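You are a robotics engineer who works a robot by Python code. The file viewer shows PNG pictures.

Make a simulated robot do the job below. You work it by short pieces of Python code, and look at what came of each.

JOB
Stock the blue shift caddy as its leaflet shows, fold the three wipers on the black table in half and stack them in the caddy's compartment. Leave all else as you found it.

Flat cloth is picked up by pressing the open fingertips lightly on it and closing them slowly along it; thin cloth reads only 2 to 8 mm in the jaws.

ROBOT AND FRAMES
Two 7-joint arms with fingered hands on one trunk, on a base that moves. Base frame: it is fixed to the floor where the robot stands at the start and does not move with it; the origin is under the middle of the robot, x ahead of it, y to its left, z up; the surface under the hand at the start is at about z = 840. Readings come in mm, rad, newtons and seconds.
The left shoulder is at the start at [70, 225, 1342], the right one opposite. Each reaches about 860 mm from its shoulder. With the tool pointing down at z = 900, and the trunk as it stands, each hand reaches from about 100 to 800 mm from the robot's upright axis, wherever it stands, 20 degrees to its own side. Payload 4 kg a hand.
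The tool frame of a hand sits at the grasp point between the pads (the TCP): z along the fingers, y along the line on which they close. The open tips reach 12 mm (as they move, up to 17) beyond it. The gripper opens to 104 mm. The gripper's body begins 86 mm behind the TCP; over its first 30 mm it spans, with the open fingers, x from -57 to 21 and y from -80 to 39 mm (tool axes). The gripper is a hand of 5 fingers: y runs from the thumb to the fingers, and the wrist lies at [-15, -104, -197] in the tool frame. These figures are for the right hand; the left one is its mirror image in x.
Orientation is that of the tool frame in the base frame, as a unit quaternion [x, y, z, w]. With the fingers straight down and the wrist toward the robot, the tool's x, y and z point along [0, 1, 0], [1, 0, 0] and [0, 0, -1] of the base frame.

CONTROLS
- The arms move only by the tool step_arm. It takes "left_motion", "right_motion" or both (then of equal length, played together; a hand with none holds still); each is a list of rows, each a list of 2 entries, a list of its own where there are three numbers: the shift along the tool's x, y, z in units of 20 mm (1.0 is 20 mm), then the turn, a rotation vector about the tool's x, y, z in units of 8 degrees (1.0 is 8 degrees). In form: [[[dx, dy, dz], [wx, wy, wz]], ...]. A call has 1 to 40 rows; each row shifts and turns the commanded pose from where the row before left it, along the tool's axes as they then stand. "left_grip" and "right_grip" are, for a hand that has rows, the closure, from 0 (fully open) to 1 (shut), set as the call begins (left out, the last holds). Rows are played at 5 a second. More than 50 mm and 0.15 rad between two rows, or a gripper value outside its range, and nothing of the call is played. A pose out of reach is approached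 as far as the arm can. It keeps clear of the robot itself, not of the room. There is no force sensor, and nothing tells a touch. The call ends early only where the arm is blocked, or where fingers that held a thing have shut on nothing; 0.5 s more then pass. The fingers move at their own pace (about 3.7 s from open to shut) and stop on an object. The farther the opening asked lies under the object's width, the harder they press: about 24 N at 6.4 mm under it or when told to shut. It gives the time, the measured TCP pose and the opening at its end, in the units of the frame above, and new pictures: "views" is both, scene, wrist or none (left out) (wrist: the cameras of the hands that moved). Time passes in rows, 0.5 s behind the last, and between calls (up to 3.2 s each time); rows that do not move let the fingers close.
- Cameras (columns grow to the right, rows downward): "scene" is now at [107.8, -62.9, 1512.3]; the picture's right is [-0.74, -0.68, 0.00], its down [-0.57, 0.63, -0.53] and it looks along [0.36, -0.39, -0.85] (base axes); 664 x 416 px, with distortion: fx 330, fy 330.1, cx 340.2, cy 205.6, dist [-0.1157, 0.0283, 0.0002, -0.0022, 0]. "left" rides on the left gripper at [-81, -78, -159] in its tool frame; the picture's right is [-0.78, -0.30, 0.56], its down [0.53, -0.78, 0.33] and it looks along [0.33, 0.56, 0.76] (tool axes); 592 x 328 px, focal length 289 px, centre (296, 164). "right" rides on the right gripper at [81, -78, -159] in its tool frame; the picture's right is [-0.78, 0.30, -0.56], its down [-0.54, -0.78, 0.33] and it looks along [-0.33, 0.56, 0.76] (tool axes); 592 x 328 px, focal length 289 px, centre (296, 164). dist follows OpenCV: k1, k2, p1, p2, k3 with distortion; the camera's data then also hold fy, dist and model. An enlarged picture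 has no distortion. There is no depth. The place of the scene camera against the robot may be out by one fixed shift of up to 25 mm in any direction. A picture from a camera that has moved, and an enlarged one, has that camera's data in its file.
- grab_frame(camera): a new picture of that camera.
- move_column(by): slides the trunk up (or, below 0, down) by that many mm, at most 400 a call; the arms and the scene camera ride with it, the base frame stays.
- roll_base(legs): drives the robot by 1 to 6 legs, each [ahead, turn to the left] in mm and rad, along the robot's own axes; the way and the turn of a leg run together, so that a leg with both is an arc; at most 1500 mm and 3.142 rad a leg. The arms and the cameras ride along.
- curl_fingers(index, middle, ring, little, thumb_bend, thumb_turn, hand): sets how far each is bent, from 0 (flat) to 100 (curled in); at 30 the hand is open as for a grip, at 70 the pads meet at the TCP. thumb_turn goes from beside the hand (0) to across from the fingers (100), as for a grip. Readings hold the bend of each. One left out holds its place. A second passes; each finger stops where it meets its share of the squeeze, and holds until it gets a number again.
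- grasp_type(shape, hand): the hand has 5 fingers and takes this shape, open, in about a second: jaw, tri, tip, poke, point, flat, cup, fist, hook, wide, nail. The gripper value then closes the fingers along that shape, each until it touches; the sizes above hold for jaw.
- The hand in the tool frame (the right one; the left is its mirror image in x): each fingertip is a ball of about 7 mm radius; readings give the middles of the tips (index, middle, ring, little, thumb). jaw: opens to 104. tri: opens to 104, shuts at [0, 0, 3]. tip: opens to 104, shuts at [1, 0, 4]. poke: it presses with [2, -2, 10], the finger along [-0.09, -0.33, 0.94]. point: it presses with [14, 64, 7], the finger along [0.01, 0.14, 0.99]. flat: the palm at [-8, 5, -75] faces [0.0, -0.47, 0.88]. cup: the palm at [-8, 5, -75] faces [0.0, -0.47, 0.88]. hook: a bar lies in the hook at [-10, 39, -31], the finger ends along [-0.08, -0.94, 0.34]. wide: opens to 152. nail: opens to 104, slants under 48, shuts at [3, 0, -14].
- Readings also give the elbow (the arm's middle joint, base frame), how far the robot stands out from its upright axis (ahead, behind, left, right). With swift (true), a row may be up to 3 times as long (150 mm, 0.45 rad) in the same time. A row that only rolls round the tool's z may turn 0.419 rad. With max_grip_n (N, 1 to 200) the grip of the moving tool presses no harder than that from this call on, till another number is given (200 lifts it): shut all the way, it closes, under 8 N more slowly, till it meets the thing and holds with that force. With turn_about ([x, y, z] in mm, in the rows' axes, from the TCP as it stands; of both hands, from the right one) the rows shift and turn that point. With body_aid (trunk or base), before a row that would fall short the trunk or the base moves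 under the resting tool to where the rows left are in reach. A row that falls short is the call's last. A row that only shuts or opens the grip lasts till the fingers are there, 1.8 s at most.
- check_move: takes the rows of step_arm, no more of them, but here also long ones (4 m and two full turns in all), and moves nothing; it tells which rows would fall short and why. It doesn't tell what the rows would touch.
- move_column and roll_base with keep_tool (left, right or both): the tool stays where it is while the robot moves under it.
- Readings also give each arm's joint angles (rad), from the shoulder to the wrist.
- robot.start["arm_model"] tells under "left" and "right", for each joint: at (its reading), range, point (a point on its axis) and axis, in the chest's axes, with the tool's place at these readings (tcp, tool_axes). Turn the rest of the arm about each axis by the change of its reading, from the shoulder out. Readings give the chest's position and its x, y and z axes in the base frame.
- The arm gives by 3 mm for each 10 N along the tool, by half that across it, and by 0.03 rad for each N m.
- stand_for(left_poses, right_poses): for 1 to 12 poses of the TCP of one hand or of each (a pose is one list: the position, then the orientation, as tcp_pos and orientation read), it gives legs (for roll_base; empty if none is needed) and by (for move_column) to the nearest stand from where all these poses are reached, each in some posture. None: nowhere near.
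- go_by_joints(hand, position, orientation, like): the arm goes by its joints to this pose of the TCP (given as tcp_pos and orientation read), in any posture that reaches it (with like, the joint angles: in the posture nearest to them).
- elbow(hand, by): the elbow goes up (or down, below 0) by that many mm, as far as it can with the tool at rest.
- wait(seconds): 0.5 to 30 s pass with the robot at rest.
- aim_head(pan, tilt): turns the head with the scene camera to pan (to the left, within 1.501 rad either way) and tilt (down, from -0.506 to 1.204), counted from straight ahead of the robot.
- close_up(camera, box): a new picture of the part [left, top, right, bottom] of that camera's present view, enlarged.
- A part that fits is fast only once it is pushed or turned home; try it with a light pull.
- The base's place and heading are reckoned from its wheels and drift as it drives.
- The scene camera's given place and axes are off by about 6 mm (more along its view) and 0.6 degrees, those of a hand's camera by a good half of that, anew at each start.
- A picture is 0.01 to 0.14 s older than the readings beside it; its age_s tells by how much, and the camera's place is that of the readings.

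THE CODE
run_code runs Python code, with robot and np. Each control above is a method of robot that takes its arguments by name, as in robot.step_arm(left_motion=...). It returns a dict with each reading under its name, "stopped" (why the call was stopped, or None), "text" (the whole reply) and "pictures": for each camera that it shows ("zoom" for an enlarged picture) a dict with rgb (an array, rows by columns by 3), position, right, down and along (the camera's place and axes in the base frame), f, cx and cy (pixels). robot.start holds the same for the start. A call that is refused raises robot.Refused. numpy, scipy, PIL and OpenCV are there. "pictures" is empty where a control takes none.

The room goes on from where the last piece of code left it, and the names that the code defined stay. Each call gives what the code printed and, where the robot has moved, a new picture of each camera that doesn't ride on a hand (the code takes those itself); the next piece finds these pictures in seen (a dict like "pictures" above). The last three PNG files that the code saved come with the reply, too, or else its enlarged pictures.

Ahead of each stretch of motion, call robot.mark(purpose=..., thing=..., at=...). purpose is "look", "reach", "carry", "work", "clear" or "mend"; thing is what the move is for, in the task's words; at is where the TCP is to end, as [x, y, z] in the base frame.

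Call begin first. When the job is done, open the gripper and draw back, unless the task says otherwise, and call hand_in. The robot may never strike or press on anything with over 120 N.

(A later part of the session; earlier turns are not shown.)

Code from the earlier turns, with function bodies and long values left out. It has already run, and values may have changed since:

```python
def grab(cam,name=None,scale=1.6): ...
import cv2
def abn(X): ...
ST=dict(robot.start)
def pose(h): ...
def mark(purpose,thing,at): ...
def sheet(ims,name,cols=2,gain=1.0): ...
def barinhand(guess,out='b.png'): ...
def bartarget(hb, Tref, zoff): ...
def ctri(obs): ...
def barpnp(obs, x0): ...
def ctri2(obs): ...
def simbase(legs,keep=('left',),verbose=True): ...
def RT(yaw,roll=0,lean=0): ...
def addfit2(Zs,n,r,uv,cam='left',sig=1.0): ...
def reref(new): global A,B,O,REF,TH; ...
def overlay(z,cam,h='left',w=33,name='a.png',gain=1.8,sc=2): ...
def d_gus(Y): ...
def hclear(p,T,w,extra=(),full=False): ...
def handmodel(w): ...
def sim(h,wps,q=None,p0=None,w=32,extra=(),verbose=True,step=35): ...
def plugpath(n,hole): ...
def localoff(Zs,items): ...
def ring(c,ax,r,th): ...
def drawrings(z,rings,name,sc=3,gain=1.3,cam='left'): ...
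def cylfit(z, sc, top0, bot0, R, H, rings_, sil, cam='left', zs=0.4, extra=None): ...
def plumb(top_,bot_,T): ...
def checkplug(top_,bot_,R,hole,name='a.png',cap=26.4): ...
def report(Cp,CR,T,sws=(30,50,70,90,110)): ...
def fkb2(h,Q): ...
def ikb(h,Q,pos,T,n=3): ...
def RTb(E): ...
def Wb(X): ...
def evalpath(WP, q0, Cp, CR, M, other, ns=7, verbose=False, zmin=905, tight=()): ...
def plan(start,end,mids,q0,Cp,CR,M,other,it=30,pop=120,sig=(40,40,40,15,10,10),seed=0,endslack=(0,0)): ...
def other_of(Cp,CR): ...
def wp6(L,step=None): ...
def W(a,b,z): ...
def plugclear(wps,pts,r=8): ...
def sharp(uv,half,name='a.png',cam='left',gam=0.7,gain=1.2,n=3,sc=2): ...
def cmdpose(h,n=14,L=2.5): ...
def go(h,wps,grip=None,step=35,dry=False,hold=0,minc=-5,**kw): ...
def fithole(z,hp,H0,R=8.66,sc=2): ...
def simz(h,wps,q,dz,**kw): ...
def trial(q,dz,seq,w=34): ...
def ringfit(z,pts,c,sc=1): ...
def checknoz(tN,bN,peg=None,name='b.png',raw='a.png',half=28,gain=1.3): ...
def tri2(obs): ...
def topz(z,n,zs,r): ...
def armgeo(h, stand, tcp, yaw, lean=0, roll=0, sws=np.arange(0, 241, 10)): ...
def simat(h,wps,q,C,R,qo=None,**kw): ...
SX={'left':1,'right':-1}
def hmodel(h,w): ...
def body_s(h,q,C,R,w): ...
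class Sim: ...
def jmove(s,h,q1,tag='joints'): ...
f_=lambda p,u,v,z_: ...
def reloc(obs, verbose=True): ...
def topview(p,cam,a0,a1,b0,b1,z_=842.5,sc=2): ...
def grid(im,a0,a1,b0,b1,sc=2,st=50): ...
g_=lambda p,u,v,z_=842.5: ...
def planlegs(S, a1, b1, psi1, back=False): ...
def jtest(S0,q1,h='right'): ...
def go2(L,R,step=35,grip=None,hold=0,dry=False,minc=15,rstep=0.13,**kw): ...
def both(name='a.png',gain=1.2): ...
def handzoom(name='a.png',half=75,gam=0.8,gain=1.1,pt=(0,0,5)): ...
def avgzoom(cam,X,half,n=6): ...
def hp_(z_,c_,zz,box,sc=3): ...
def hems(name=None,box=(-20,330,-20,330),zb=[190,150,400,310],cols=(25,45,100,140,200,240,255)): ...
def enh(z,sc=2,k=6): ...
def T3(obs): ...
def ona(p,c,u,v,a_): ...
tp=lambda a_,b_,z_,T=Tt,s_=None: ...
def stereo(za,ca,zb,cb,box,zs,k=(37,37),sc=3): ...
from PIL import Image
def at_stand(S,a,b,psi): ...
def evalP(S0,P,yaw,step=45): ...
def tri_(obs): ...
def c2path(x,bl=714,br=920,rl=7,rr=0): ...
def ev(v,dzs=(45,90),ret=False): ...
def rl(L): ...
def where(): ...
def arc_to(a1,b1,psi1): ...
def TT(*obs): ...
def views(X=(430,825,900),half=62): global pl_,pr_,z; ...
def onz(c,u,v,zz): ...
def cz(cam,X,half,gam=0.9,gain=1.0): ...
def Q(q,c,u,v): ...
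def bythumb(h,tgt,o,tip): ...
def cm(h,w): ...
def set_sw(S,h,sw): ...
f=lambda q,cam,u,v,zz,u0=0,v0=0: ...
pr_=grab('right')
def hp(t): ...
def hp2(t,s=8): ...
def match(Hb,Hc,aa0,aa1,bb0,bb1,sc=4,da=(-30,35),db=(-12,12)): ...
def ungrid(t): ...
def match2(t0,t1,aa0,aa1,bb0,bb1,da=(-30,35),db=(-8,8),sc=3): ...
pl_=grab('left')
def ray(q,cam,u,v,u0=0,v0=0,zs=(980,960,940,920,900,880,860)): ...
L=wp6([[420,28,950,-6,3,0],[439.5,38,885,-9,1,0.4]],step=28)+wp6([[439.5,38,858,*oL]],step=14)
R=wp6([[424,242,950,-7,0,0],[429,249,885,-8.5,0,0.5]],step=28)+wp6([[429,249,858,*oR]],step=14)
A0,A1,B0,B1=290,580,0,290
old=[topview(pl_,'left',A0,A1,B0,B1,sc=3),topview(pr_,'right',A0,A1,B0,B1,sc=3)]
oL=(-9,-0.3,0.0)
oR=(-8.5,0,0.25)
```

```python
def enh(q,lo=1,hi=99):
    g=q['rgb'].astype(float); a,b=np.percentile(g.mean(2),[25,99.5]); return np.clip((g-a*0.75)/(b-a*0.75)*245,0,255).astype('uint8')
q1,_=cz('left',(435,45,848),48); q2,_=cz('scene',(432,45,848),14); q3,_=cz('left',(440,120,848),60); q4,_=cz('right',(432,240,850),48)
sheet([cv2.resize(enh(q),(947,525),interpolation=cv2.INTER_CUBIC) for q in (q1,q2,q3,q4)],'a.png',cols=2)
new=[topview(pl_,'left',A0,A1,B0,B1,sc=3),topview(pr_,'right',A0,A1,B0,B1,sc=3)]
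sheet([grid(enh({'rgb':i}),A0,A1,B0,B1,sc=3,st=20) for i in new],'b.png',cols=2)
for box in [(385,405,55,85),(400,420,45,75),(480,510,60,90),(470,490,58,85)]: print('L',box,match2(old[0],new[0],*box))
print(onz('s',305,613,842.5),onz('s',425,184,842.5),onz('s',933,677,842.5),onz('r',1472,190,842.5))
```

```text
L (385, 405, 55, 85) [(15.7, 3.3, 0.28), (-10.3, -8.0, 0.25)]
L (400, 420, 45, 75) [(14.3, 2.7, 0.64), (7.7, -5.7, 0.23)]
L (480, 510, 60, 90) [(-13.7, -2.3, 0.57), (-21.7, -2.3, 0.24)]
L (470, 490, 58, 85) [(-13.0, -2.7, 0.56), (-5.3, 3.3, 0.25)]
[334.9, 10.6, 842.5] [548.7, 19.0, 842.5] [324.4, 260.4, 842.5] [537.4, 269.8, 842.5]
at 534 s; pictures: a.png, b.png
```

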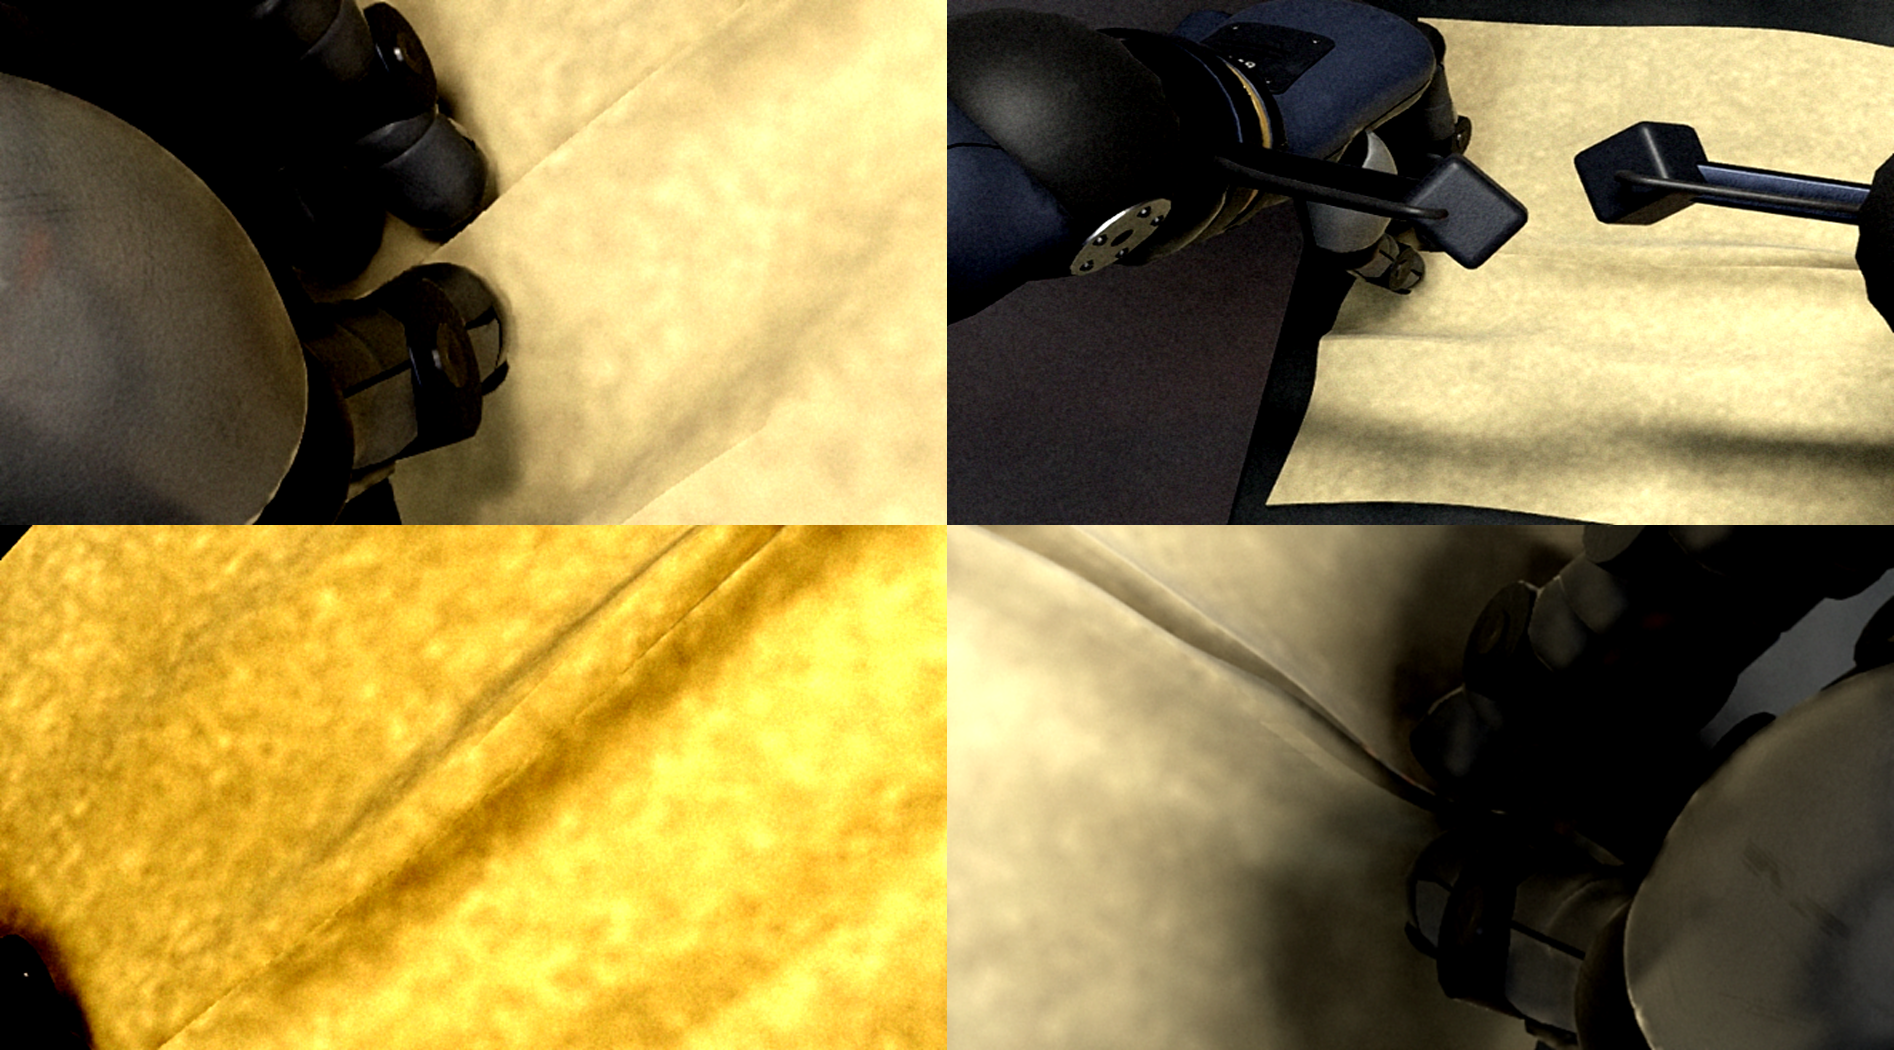

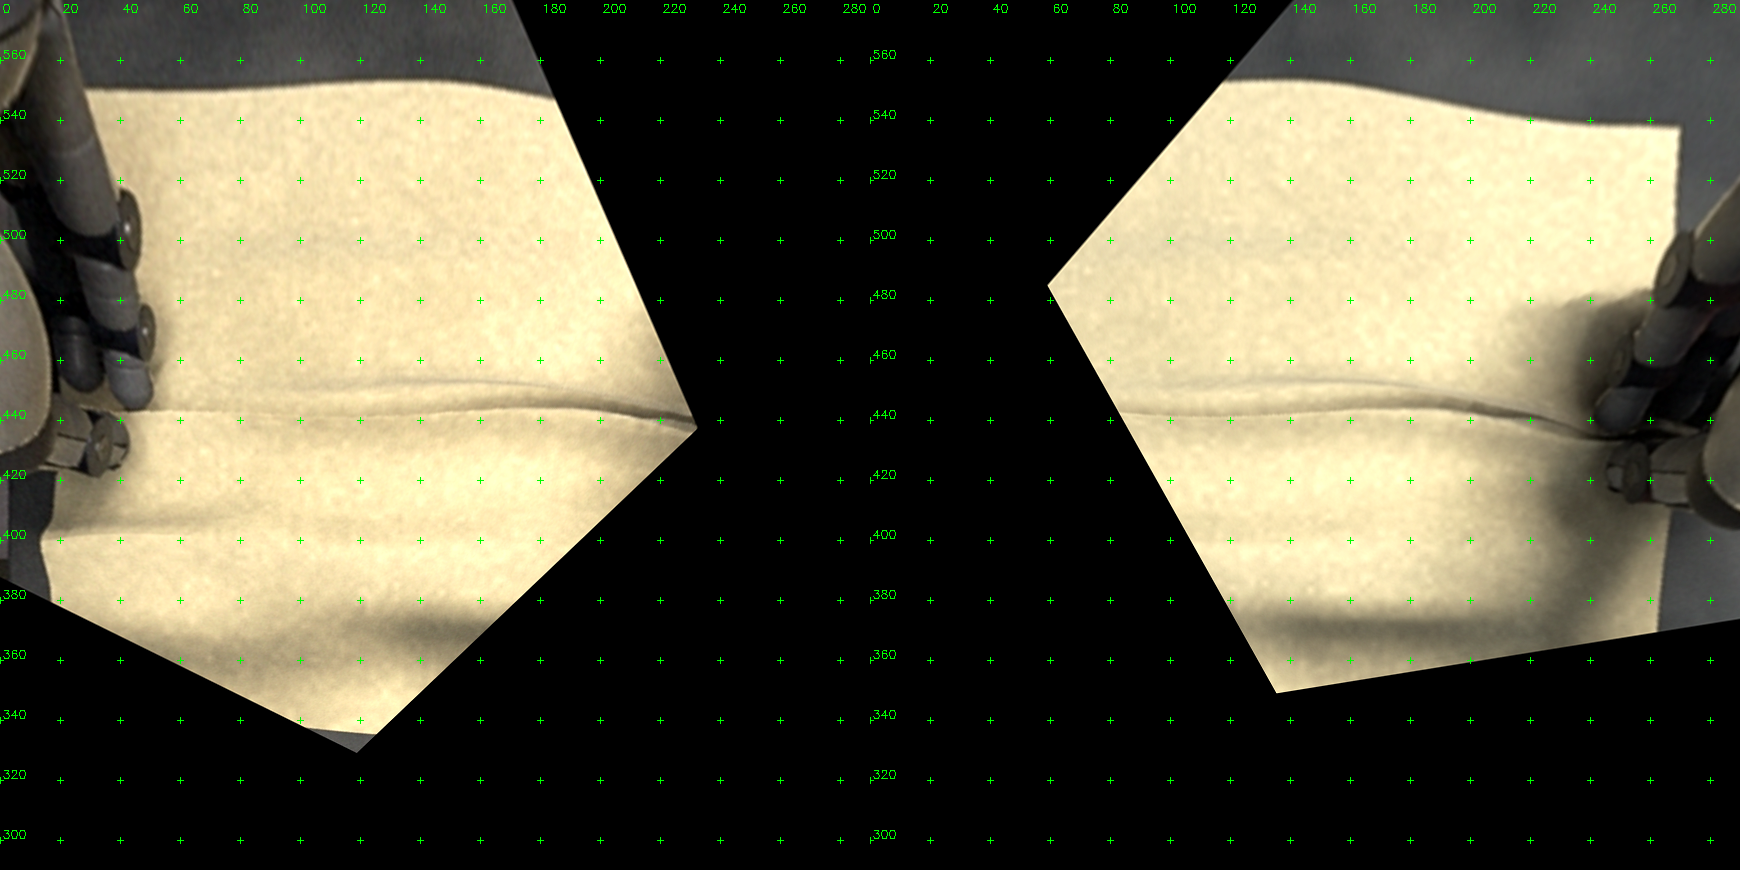

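```python
r=go2(wp6([[440.3,38,849.6,*oL]]),wp6([[430,249,850.5,*oR]]),minc=20,grip=1.0,hold=3,max_grip_n=12)
handzoom('b.png',half=55,gain=1.25)
mark('carry','beige wiper',W(430,249,872))
r=go2(wp6([[440.3,38,853.5,*oL]],step=1.5)+wp6([[440.3,38,872,*oL]],step=4),wp6([[430,249,854,*oR]],step=1.5)+wp6([[430,249,872,*oR]],step=4),minc=20,max_grip_n=9)
handzoom('a.png',half=70,gain=1.25)
```

```text
4 rows; predicted {'left': ([528, 106, -1, 225, 84, 14, 132], 85, [0.8, 0.47, -1.43, 0.88, 0.7, -0.38, 0.62]), 'right': ([151, 119, -1, 161, 30, 20, 85], 84, [0.89, -0.1, -1.8, 0.64, 0.4, -0.85, 1.67])} err 0
left [440.5, 37.7, 851.4] w 3.0 sw 85 [0.79, 0.48, -1.42, 0.89, 0.69, -0.38, 0.63] meas-cmd [0.3, 0.2, 1.8] [[-6.2, 4.6, 2.8], [11.1, 5.7, 3.1], [28.1, 1.7, 1.4], [41.7, 3.8, -12.9], [0.8, -2.3, 0.1]]
right [432.9, 249.2, 854.3] w 0.0 sw 81 [0.88, -0.09, -1.74, 0.66, 0.35, -0.87, 1.66] meas-cmd [2.6, -1.2, 3.8] [[6.8, 3.8, 4.4], [-9.6, 8.6, 4.4], [-27.8, 1.0, -0.5], [-41.9, 3.3, -12.1], [0.3, -8.6, 2.9]]
8 rows; predicted {'left': ([525, 106, -1, 227, 86, 15, 125], 85, [0.81, 0.53, -1.41, 0.99, 0.67, -0.45, 0.66]), 'right': ([137, 119, -1, 160, 32, 21, 76], 80, [0.91, -0.04, -1.73, 0.78, 0.36, -0.94, 1.65])} err 0
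left [441.0, 37.6, 873.1] w 0.0 sw 84 [0.8, 0.53, -1.4, 1.0, 0.66, -0.45, 0.66] meas-cmd [0.8, 0.1, 1.1] [[-5.6, 5.1, 4.1], [11.1, 5.7, 3.1], [28.4, 4.4, 0.6], [42.4, 4.9, -11.6], [0.5, -5.2, 1.5]]
right [431.0, 249.3, 872.0] w 0.0 sw 76 [0.88, -0.03, -1.66, 0.79, 0.3, -0.96, 1.62] meas-cmd [0.8, -0.6, 0.0] [[6.8, 3.8, 4.4], [-10.6, 7.4, 4.3], [-29.3, -0.3, 0.9], [-41.9, 1.3, -11.6], [0.3, -8.6, 2.9]]
at 538 s; pictures: scene, b.png, a.png
```

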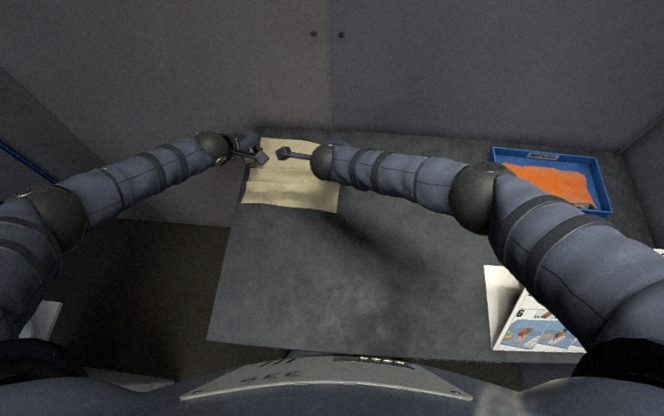

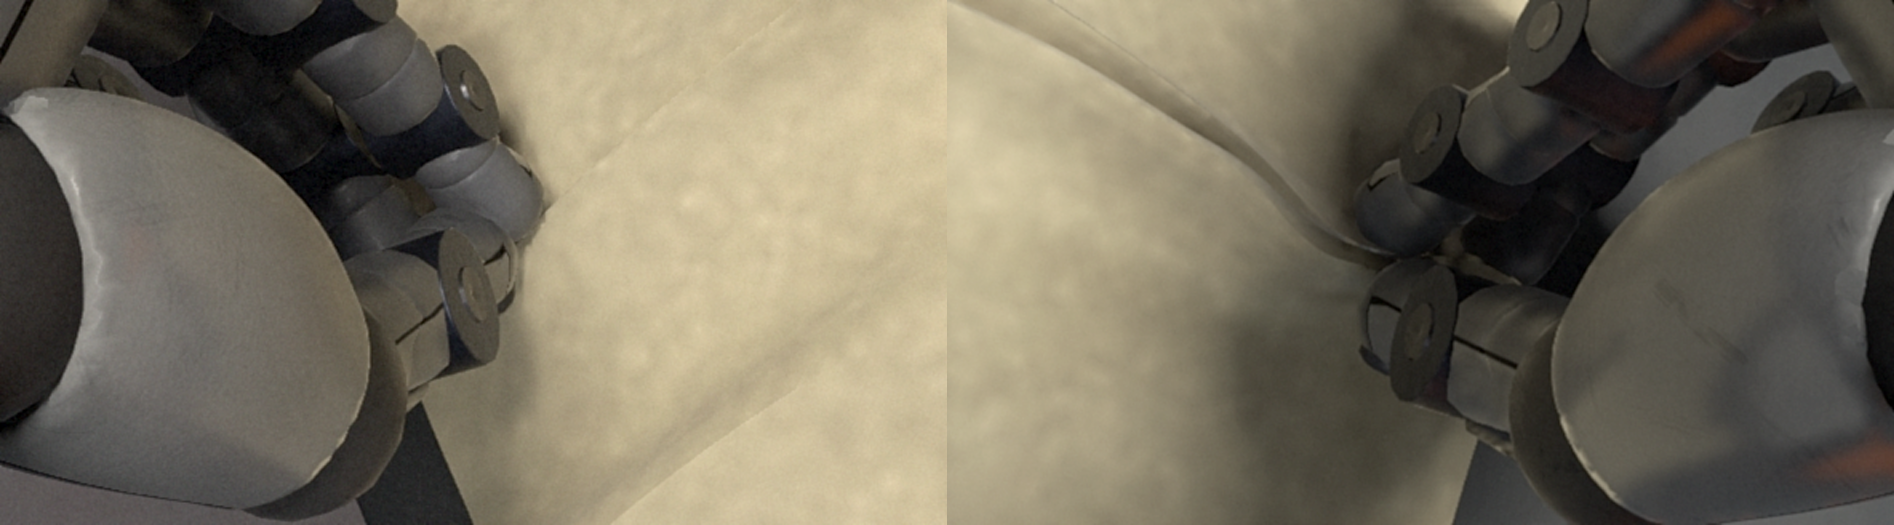

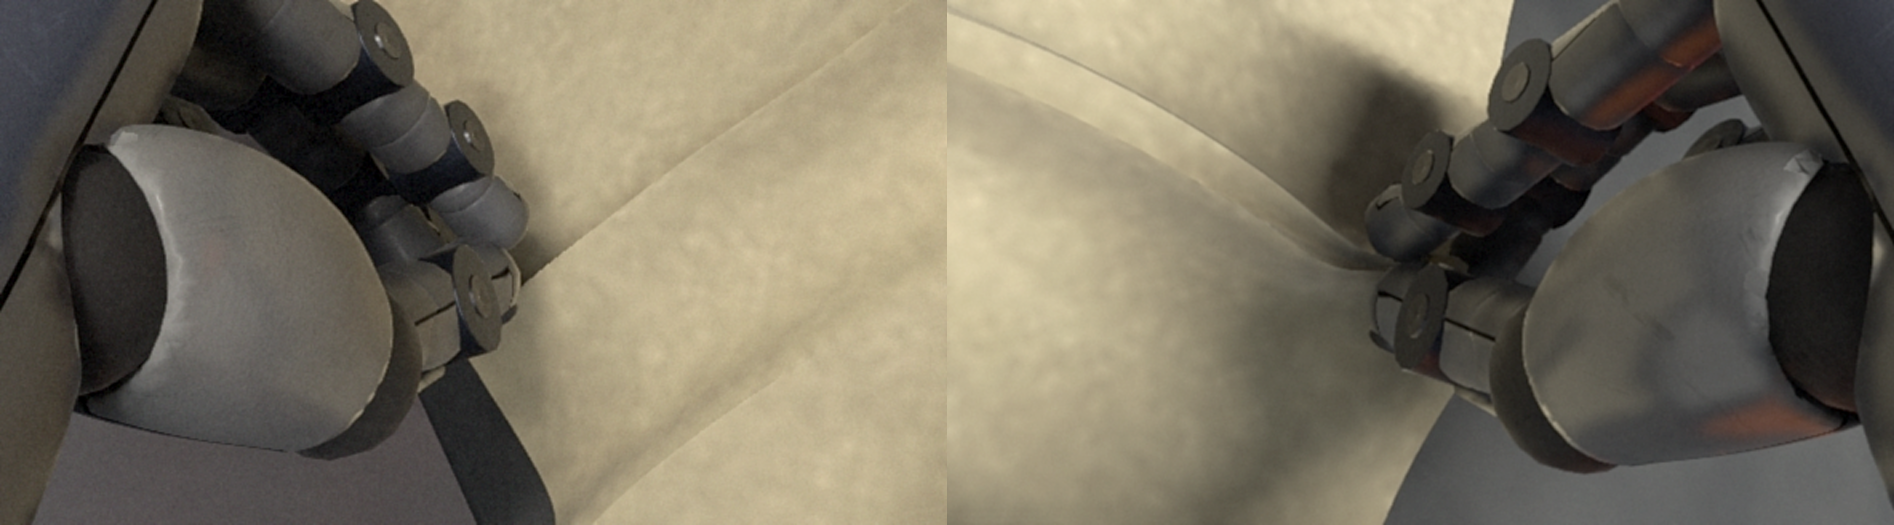

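```python
views((432,110,845),half=45)
new=[topview(pl_,'left',A0,A1,B0,B1,sc=3),topview(pr_,'right',A0,A1,B0,B1,sc=3)]
sheet([grid(np.clip((i/255)**1.6*420,0,255).astype('uint8'),A0,A1,B0,B1,sc=3,st=20) for i in new],'a.png',cols=2)
for box in [(385,405,55,85),(400,420,45,75),(405,422,35,60),(480,510,60,90),(470,490,58,85)]: print('L',box,match2(old[0],new[0],*box))
```

```text
L (385, 405, 55, 85) [(15.3, 3.3, 0.36), (-10.3, -7.7, 0.24)]
L (400, 420, 45, 75) [(14.3, 2.7, 0.65), (-25.3, -2.7, 0.23)]
L (405, 422, 35, 60) [(15.0, 2.0, 0.37), (32.0, 5.3, 0.29)]
L (480, 510, 60, 90) [(-12.7, 1.0, 0.68), (-19.0, -8.0, 0.19)]
L (470, 490, 58, 85) [(-13.0, -0.3, 0.59), (11.0, 7.0, 0.27)]
at 538 s; pictures: c.png, b.png, a.png
```

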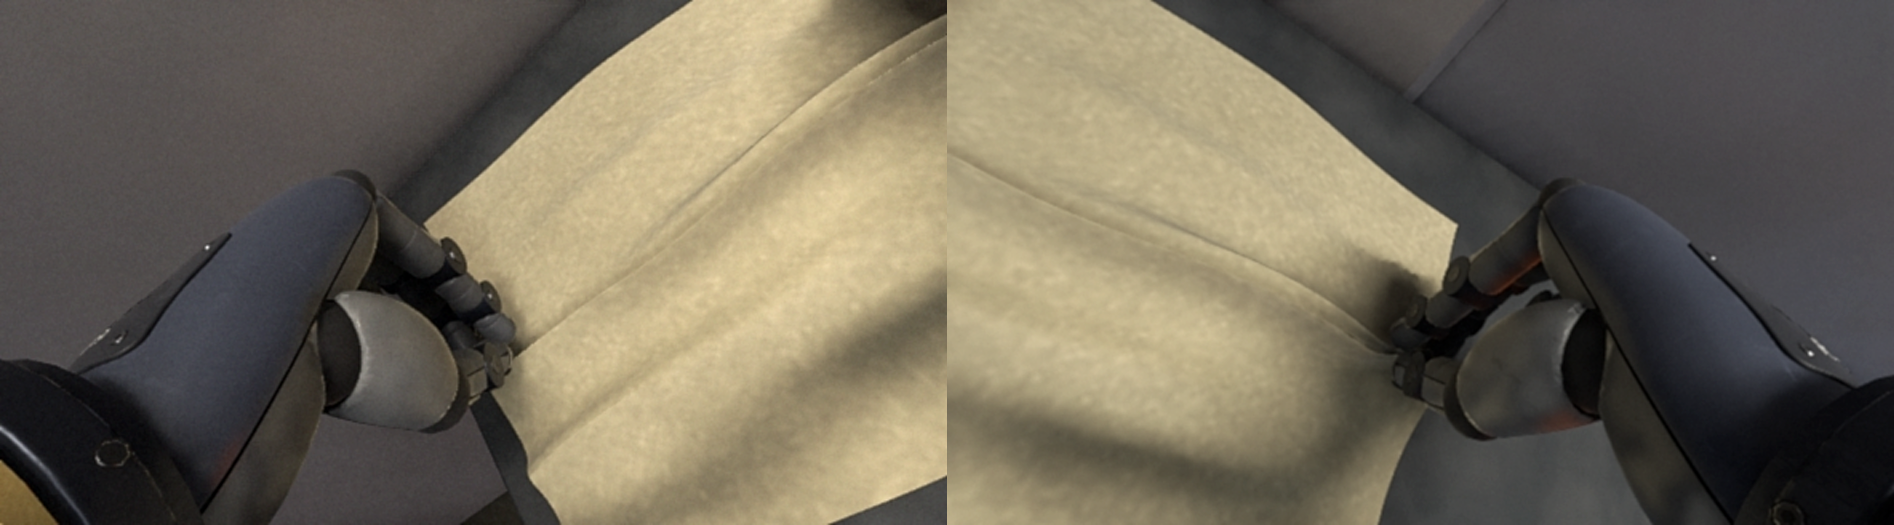

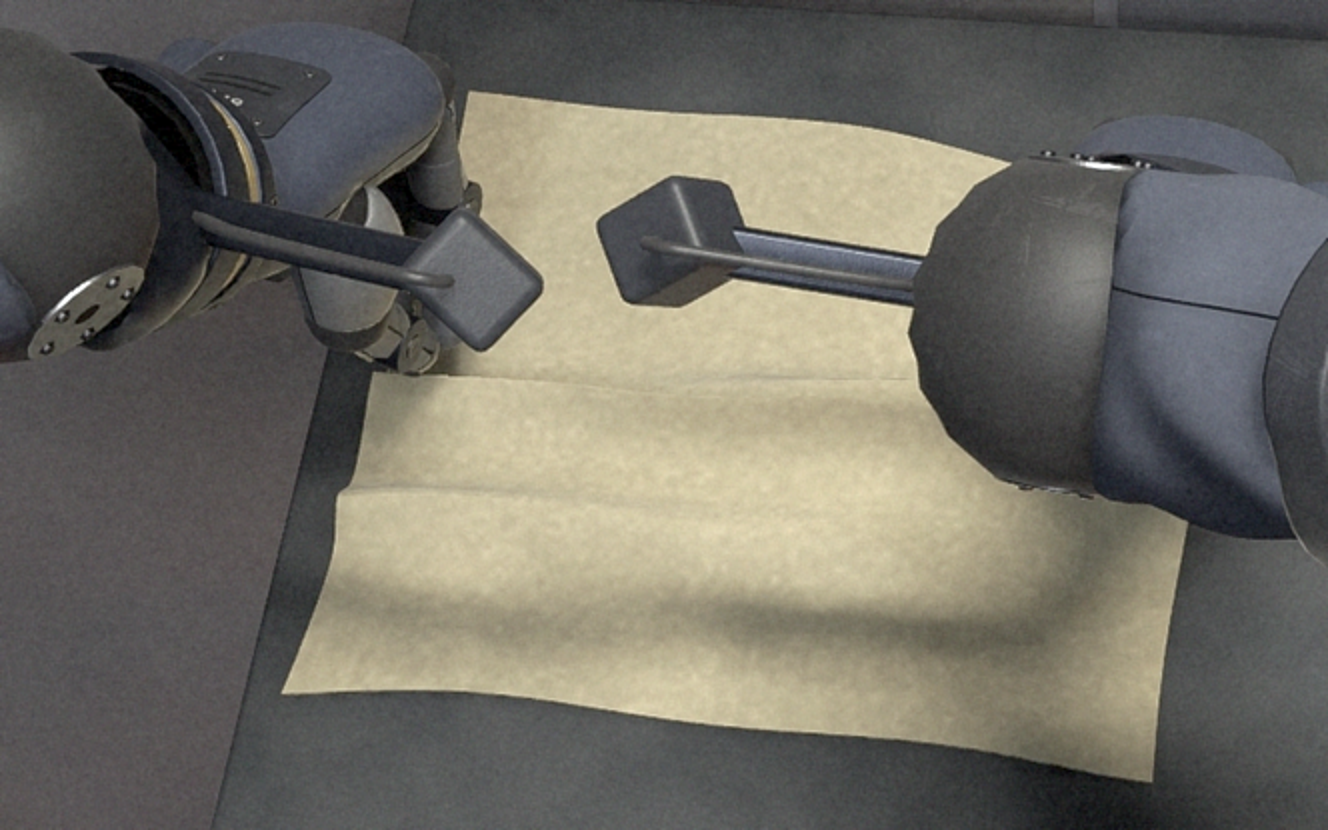

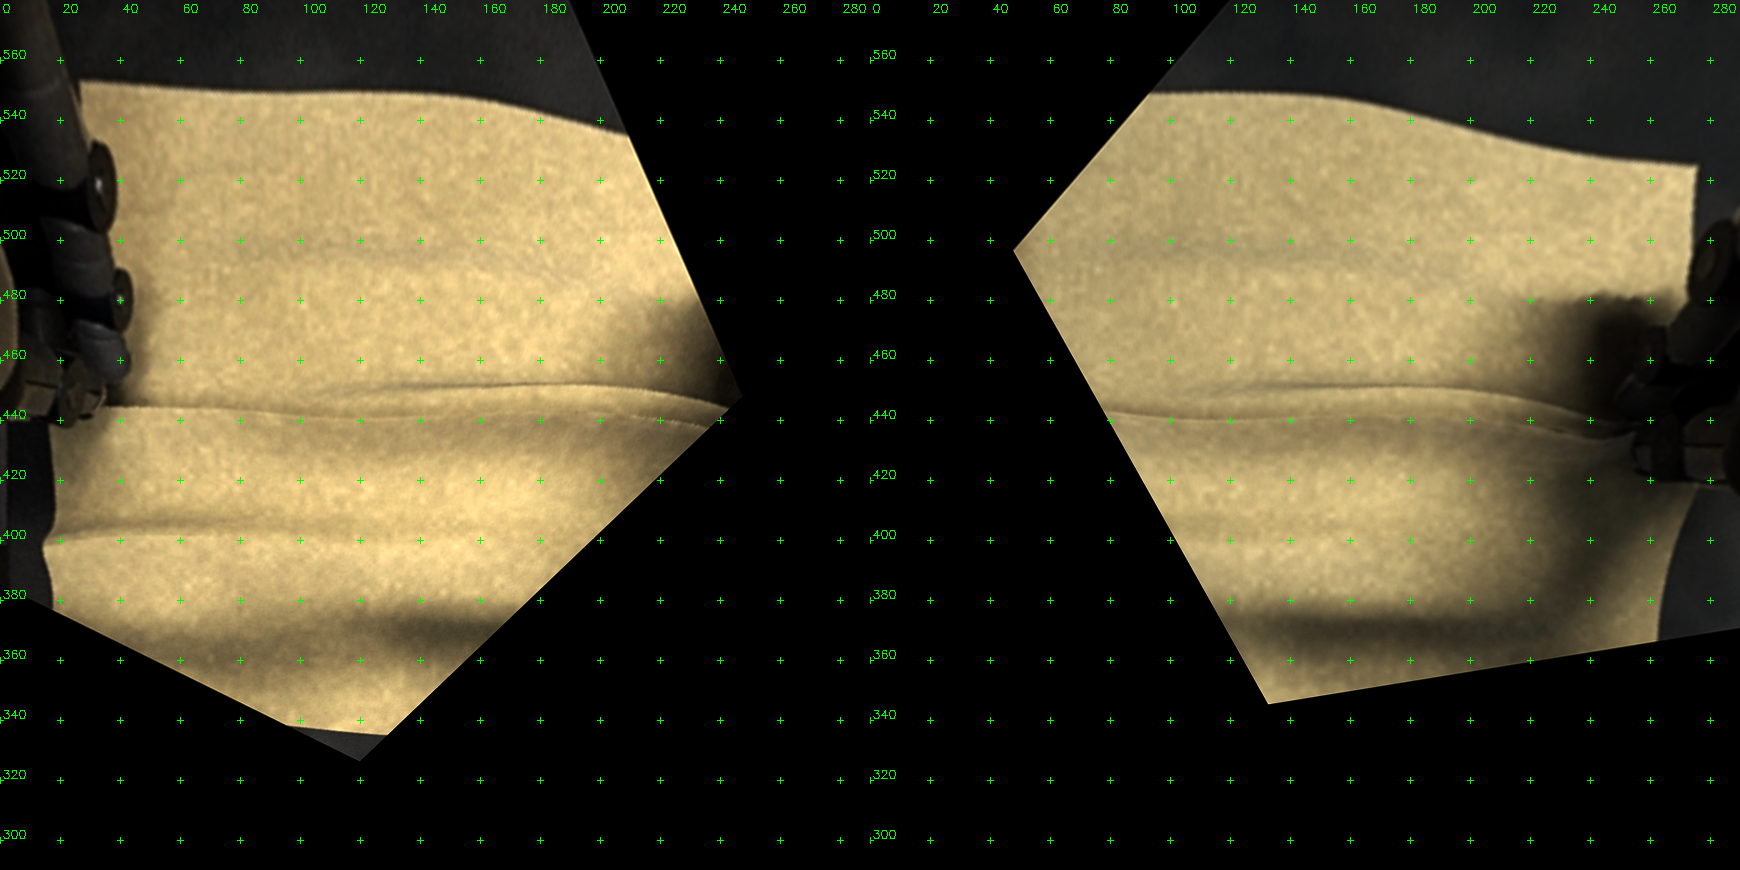

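```python
mark('mend','beige wiper',W(441.5,39,849.6))
r=go('left',wp6([[441.3,39,866,*oL]],step=3)+wp6([[441.3,39,857,*oL]],step=4.5),minc=20,grip=1-31/104,max_grip_n=16)
r=go('left',wp6([[441.3,39,849.6,*oL]],step=4),minc=20)
p,T=pose('left'); print(abn(p+np.array(ST['left_fingertips'])@T.T).round(1).tolist())
qa,ia=cz('left',(440,40,848),55)
r=go('left',wp6([[441.3,39,849.6,*oL]]),minc=20,grip=1-47/104,hold=2)
p,T=pose('left'); print(abn(p+np.array(ST['left_fingertips'])@T.T).round(1).tolist())
qb,ib=cz('left',(440,40,848),55); qc,ic=cz('scene',(432,45,848),14); qd,id_=cz('right',(440,50,848),50)
sheet([cv2.resize(np.clip((q['rgb']/255)**1.2*360,0,255).astype('uint8'),(947,525),interpolation=cv2.INTER_CUBIC) for q in (qa,qb,qc,qd)],'a.png',cols=2)
t=topview(grab('left'),'left',A0,A1,B0,B1,sc=3)
for box in [(400,420,45,75),(480,510,60,90),(470,490,58,85)]: print('L',box,match2(old[0],t,*box))
```

```text
predict left 5 rows; leaflet (517, 'cam') wall (97, 'fing') err 0 elbow [ 101.  -83. 1230.] [0.8, 0.49, -1.41, 0.92, 0.68, -0.41, 0.64]
left abz [441.6  39.1 857.3] yaw -8.9 tilt 0.3 w 29.8 q [0.79, 0.49, -1.41, 0.92, 0.68, -0.4, 0.64] ((519, 'cam'), (97, 'fing'), array([ 100.,  -84., 1230.])) chest z 1437.9
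meas-cmd [0.2, -0.2, 0.3]
predict left 2 rows; leaflet (518, 'cam') wall (97, 'fing') err 0 elbow [ 102.  -77. 1227.] [0.79, 0.47, -1.42, 0.88, 0.69, -0.38, 0.62]
left abz [442.1  38.7 852.2] yaw -8.9 tilt 0.4 w 30.2 q [0.79, 0.48, -1.41, 0.89, 0.69, -0.38, 0.62] ((519, 'cam'), (96, 'fing'), array([ 101.,  -78., 1228.])) chest z 1438.0
meas-cmd [0.9, 0.0, 2.6]
[[462.4, 47.7, 848.3], [465.6, 31.0, 849.9], [469.0, 14.7, 851.4], [473.3, 1.4, 865.1], [419.7, 35.3, 848.4]]
predict left 3 rows; leaflet (519, 'cam') wall (97, 'fing') err 0 elbow [ 102.  -76. 1227.] [0.79, 0.47, -1.42, 0.88, 0.7, -0.38, 0.61]
left abz [443.4  39.  851.5] yaw -8.9 tilt 0.5 w 31.7 q [0.79, 0.48, -1.41, 0.88, 0.69, -0.38, 0.62] ((520, 'cam'), (95, 'fing'), array([ 102.,  -78., 1227.])) chest z 1437.9
meas-cmd [2.0, -0.7, 1.9]
[[465.8, 47.8, 849.0], [466.9, 31.3, 849.2], [469.7, 15.0, 851.9], [473.4, 0.6, 864.2], [431.5, 37.7, 851.4]]
L (400, 420, 45, 75) [(14.7, 2.7, 0.66), (13.7, -3.7, 0.22)]
L (480, 510, 60, 90) [(-16.3, 1.3, 0.54), (7.0, 4.0, 0.2)]
L (470, 490, 58, 85) [(-15.3, 0.3, 0.36), (15.3, 3.0, 0.31)]
at 542 s; pictures: scene, a.png
```

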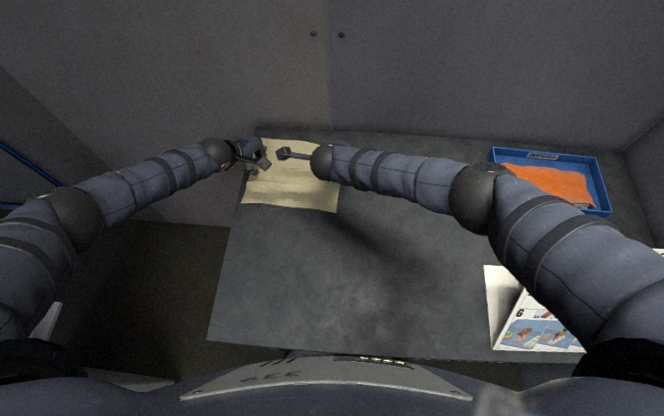

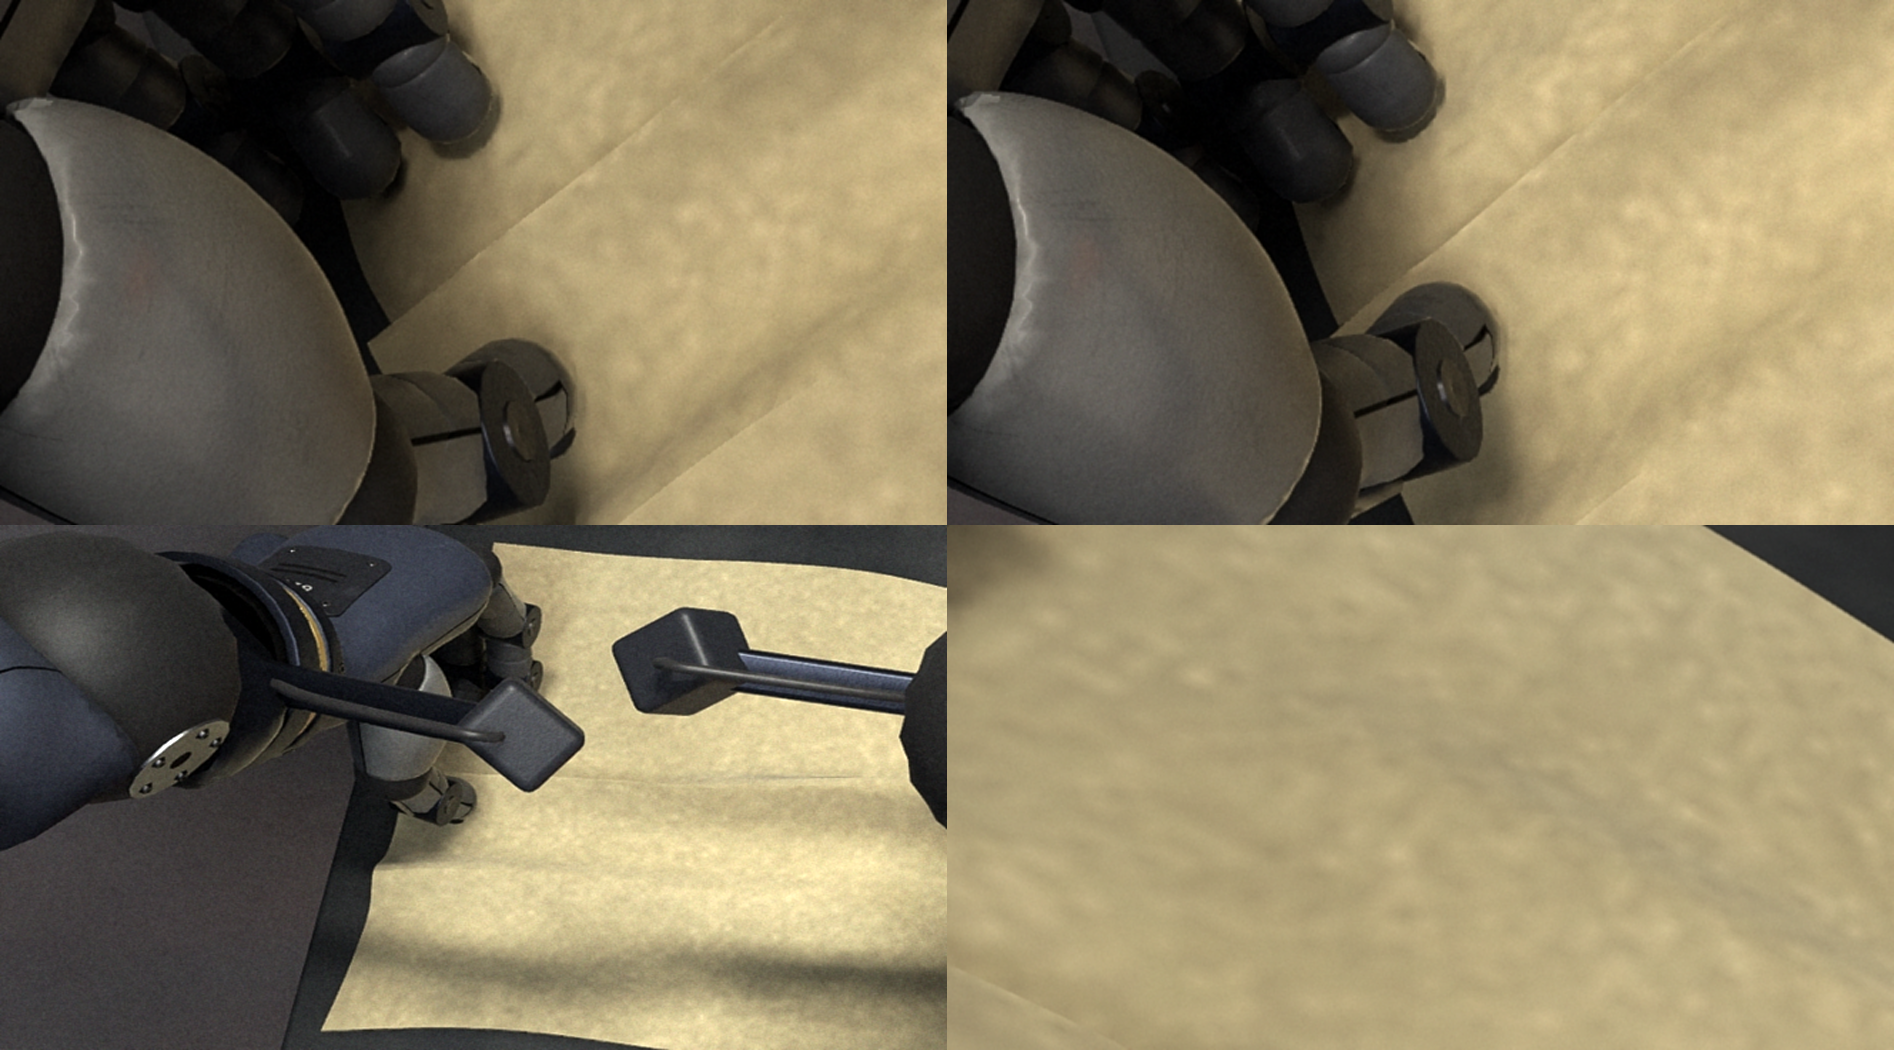

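```python
print(r['text'][:1500])
views((432,60,845),half=30)
print(ST['left_fingertips'],ST['left_bend'])
```

```text
time_s: 541.5
left_tcp_pos: [865.1, 309.8, 851.5]
left_orientation: [0.861, 0.509, 0.003, 0.003]
left_gripper_width: 31.7
left_shape: jaw
left_bend: [57.0, 59.0, 59.0, 59.0, 62.0, 100.0]
left_fingertips: [[-5.3, 23.5, 2.7], [11.2, 22.0, 2.5], [27.7, 22.3, -0.2], [42.5, 23.8, -12.4], [-0.6, -12.0, 0.0]]
left_joint angles: [0.791, 0.475, -1.41, 0.885, 0.688, -0.382, 0.623]
left_elbow: [584.0, 536.0, 1227.0]
right_tcp_pos: [781.5, 116.0, 871.5]
right_orientation: [0.859, 0.512, 0.003, 0.003]
right_gripper_width: 0.0
right_shape: jaw
right_bend: [68.0, 70.0, 72.0, 72.0, 70.0, 100.0]
right_fingertips: [[6.8, 3.8, 4.4], [-10.6, 7.4, 4.3], [-29.3, -0.3, 0.9], [-41.9, 1.3, -11.6], [0.3, -8.6, 2.9]]
right_joint angles: [0.878, -0.028, -1.656, 0.791, 0.305, -0.956, 1.621]
right_elbow: [466.0, -6.0, 1226.0]
left joints allow a turn about the tool's z of: [0.0, -1.396]
trunk travel left (down, up): [-933.0, 7.0]
robot x, y, heading: [209.9, 267.1, -0.277]
stands out: [680.0, 270.0, 430.0, 310.0]
chest position: [210.2, 270.1, 1437.9]
chest axes: [[0.9619, -0.2734, -0.0005], [0.2734, 0.9619, 0.0001], [0.0004, -0.0002, 1.0]]
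head pan, tilt: [0.002, 1.098]
[[-5.3, 23.5, 2.7], [11.2, 22.0, 2.5], [27.7, 22.3, -0.2], [42.5, 23.8, -12.4], [-0.6, -12.0, 0.0]] [57.0, 59.0, 59.0, 59.0, 62.0, 100.0]
at 542 s; pictures: c.png, b.png
```

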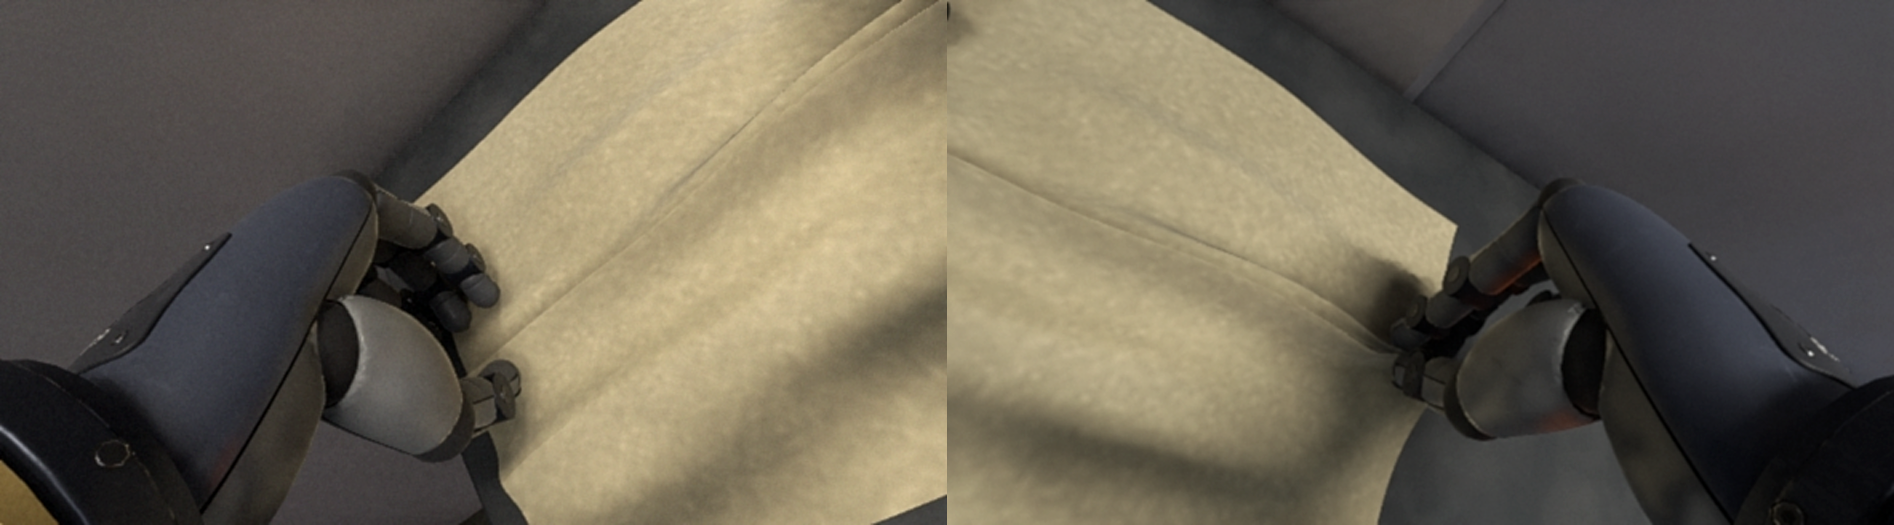

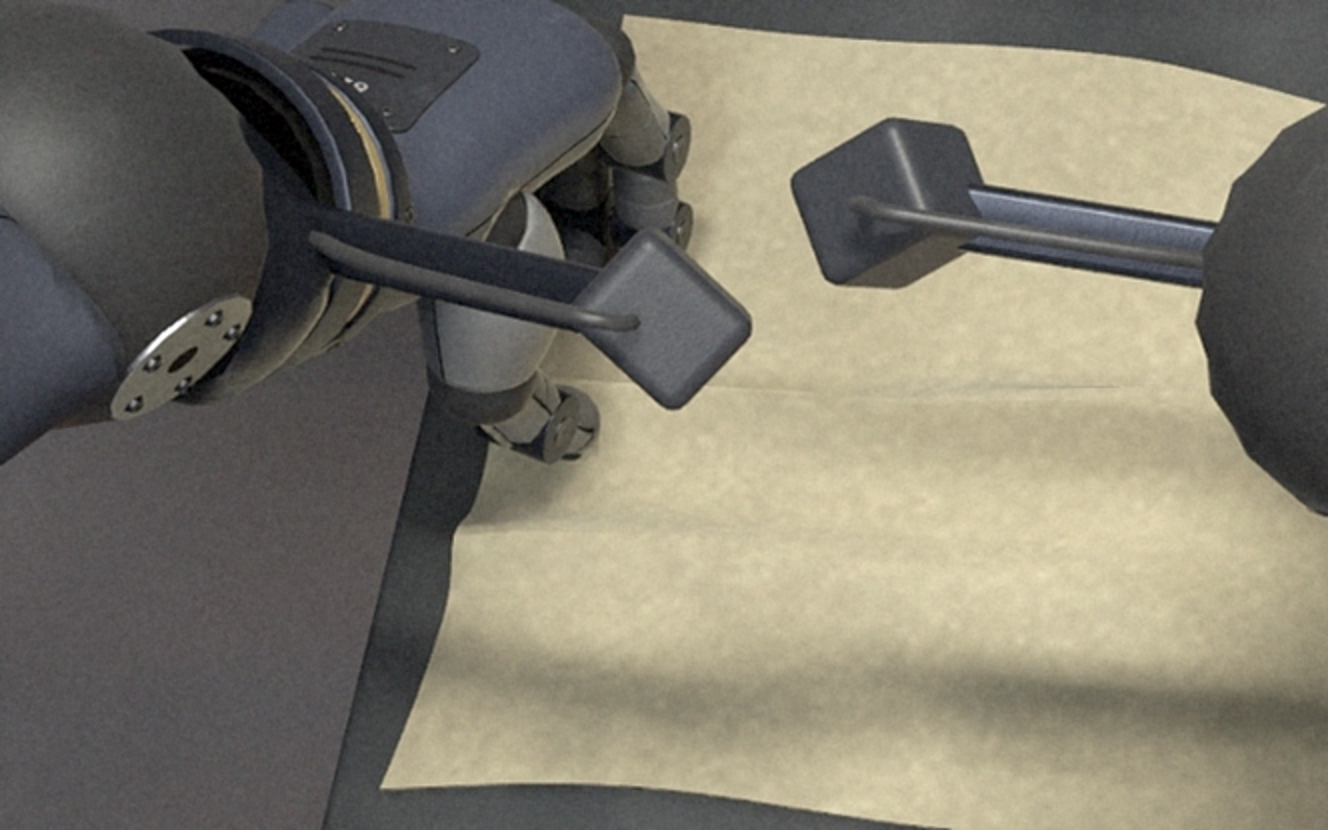

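```python
r=go('left',wp6([[442,39,863,-9,-0.3,-1]],step=6),minc=20)
o=(-9,-0.3,-6); ft=np.array([2.8,23,3.5])
def byf(t): return bythumb('left',t,o,ft)
r=go('left',[byf((400,39,860))+(22,),byf((381,39,856))+(12,),byf((380,39,847.2))+(4.5,)],minc=20,grip=1-31/104)
p,T=pose('left'); print(abn(p+np.array(ST['left_fingertips'])@T.T).round(1).tolist())
r=go('left',[byf((357,38,847.2))+(3.5,)],minc=20)
p,T=pose('left'); print(abn(p+np.array(ST['left_fingertips'])@T.T).round(1).tolist())
views((420,70,845),half=35)
t=topview(pl_,'left',A0,A1,B0,B1,sc=3); Image.fromarray(grid(np.clip((t/255)**1.6*420,0,255).astype('uint8'),A0,A1,B0,B1,sc=3,st=20)).save('a.png')
for box in [(385,405,55,85),(400,420,45,75),(480,510,60,90),(470,490,58,85)]: print('L',box,match2(old[0],t,*box))
```

```text
predict left 3 rows; leaflet (517, 'cam') wall (96, 'fing') err 0 elbow [ 104.  -85. 1234.] [0.81, 0.5, -1.42, 0.94, 0.72, -0.44, 0.61]
left abz [442.   38.1 863.6] yaw -8.9 tilt 0.7 w 45.0 q [0.81, 0.5, -1.41, 0.94, 0.7, -0.44, 0.62] ((518, 'cam'), (96, 'fing'), array([ 102.,  -87., 1233.])) chest z 1437.9
meas-cmd [0.3, 0.9, 0.6]
predict left 7 rows; leaflet (498, 'cam') wall (117, 'fing') err 0 elbow [  58. -129. 1230.] [0.69, 0.66, -1.39, 1.26, 0.54, -0.59, 0.79]
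left abz [358.4  37.9 854.4] yaw -8.9 tilt 5.8 w 31.4 q [0.69, 0.66, -1.39, 1.26, 0.53, -0.58, 0.8] ((498, 'cam'), (178, 'fing'), array([  58., -129., 1230.])) chest z 1438.4
meas-cmd [1.2, -0.0, 1.3]
[[379.2, 46.8, 848.1], [381.3, 29.9, 848.4], [385.3, 14.2, 851.3], [390.7, -0.6, 864.1], [336.0, 34.6, 854.3]]
predict left 7 rows; leaflet (495, 'cam') wall (181, 'fing') err 0 elbow [  42. -140. 1230.] [0.65, 0.7, -1.37, 1.35, 0.46, -0.61, 0.85]
left abz [335.7  37.3 854.7] yaw -8.9 tilt 5.7 w 30.2 q [0.64, 0.71, -1.36, 1.35, 0.46, -0.61, 0.85] ((496, 'cam'), (200, 'fing'), array([  41., -141., 1230.])) chest z 1438.4
meas-cmd [1.3, -0.5, 1.6]
[[355.1, 46.5, 848.3], [359.9, 30.2, 847.8], [362.6, 13.6, 851.6], [368.0, -1.3, 864.3], [312.3, 33.8, 853.9]]
L (385, 405, 55, 85) [(28.7, 3.0, 0.24), (7.7, 7.3, 0.23)]
L (400, 420, 45, 75) [(2.3, 3.0, 0.28), (12.7, 7.7, 0.26)]
L (480, 510, 60, 90) [(-15.3, 2.0, 0.6), (-21.3, -7.3, 0.17)]
L (470, 490, 58, 85) [(-15.7, 0.7, 0.56), (15.3, 3.7, 0.23)]
at 547 s; pictures: scene, c.png, b.png, a.png
```

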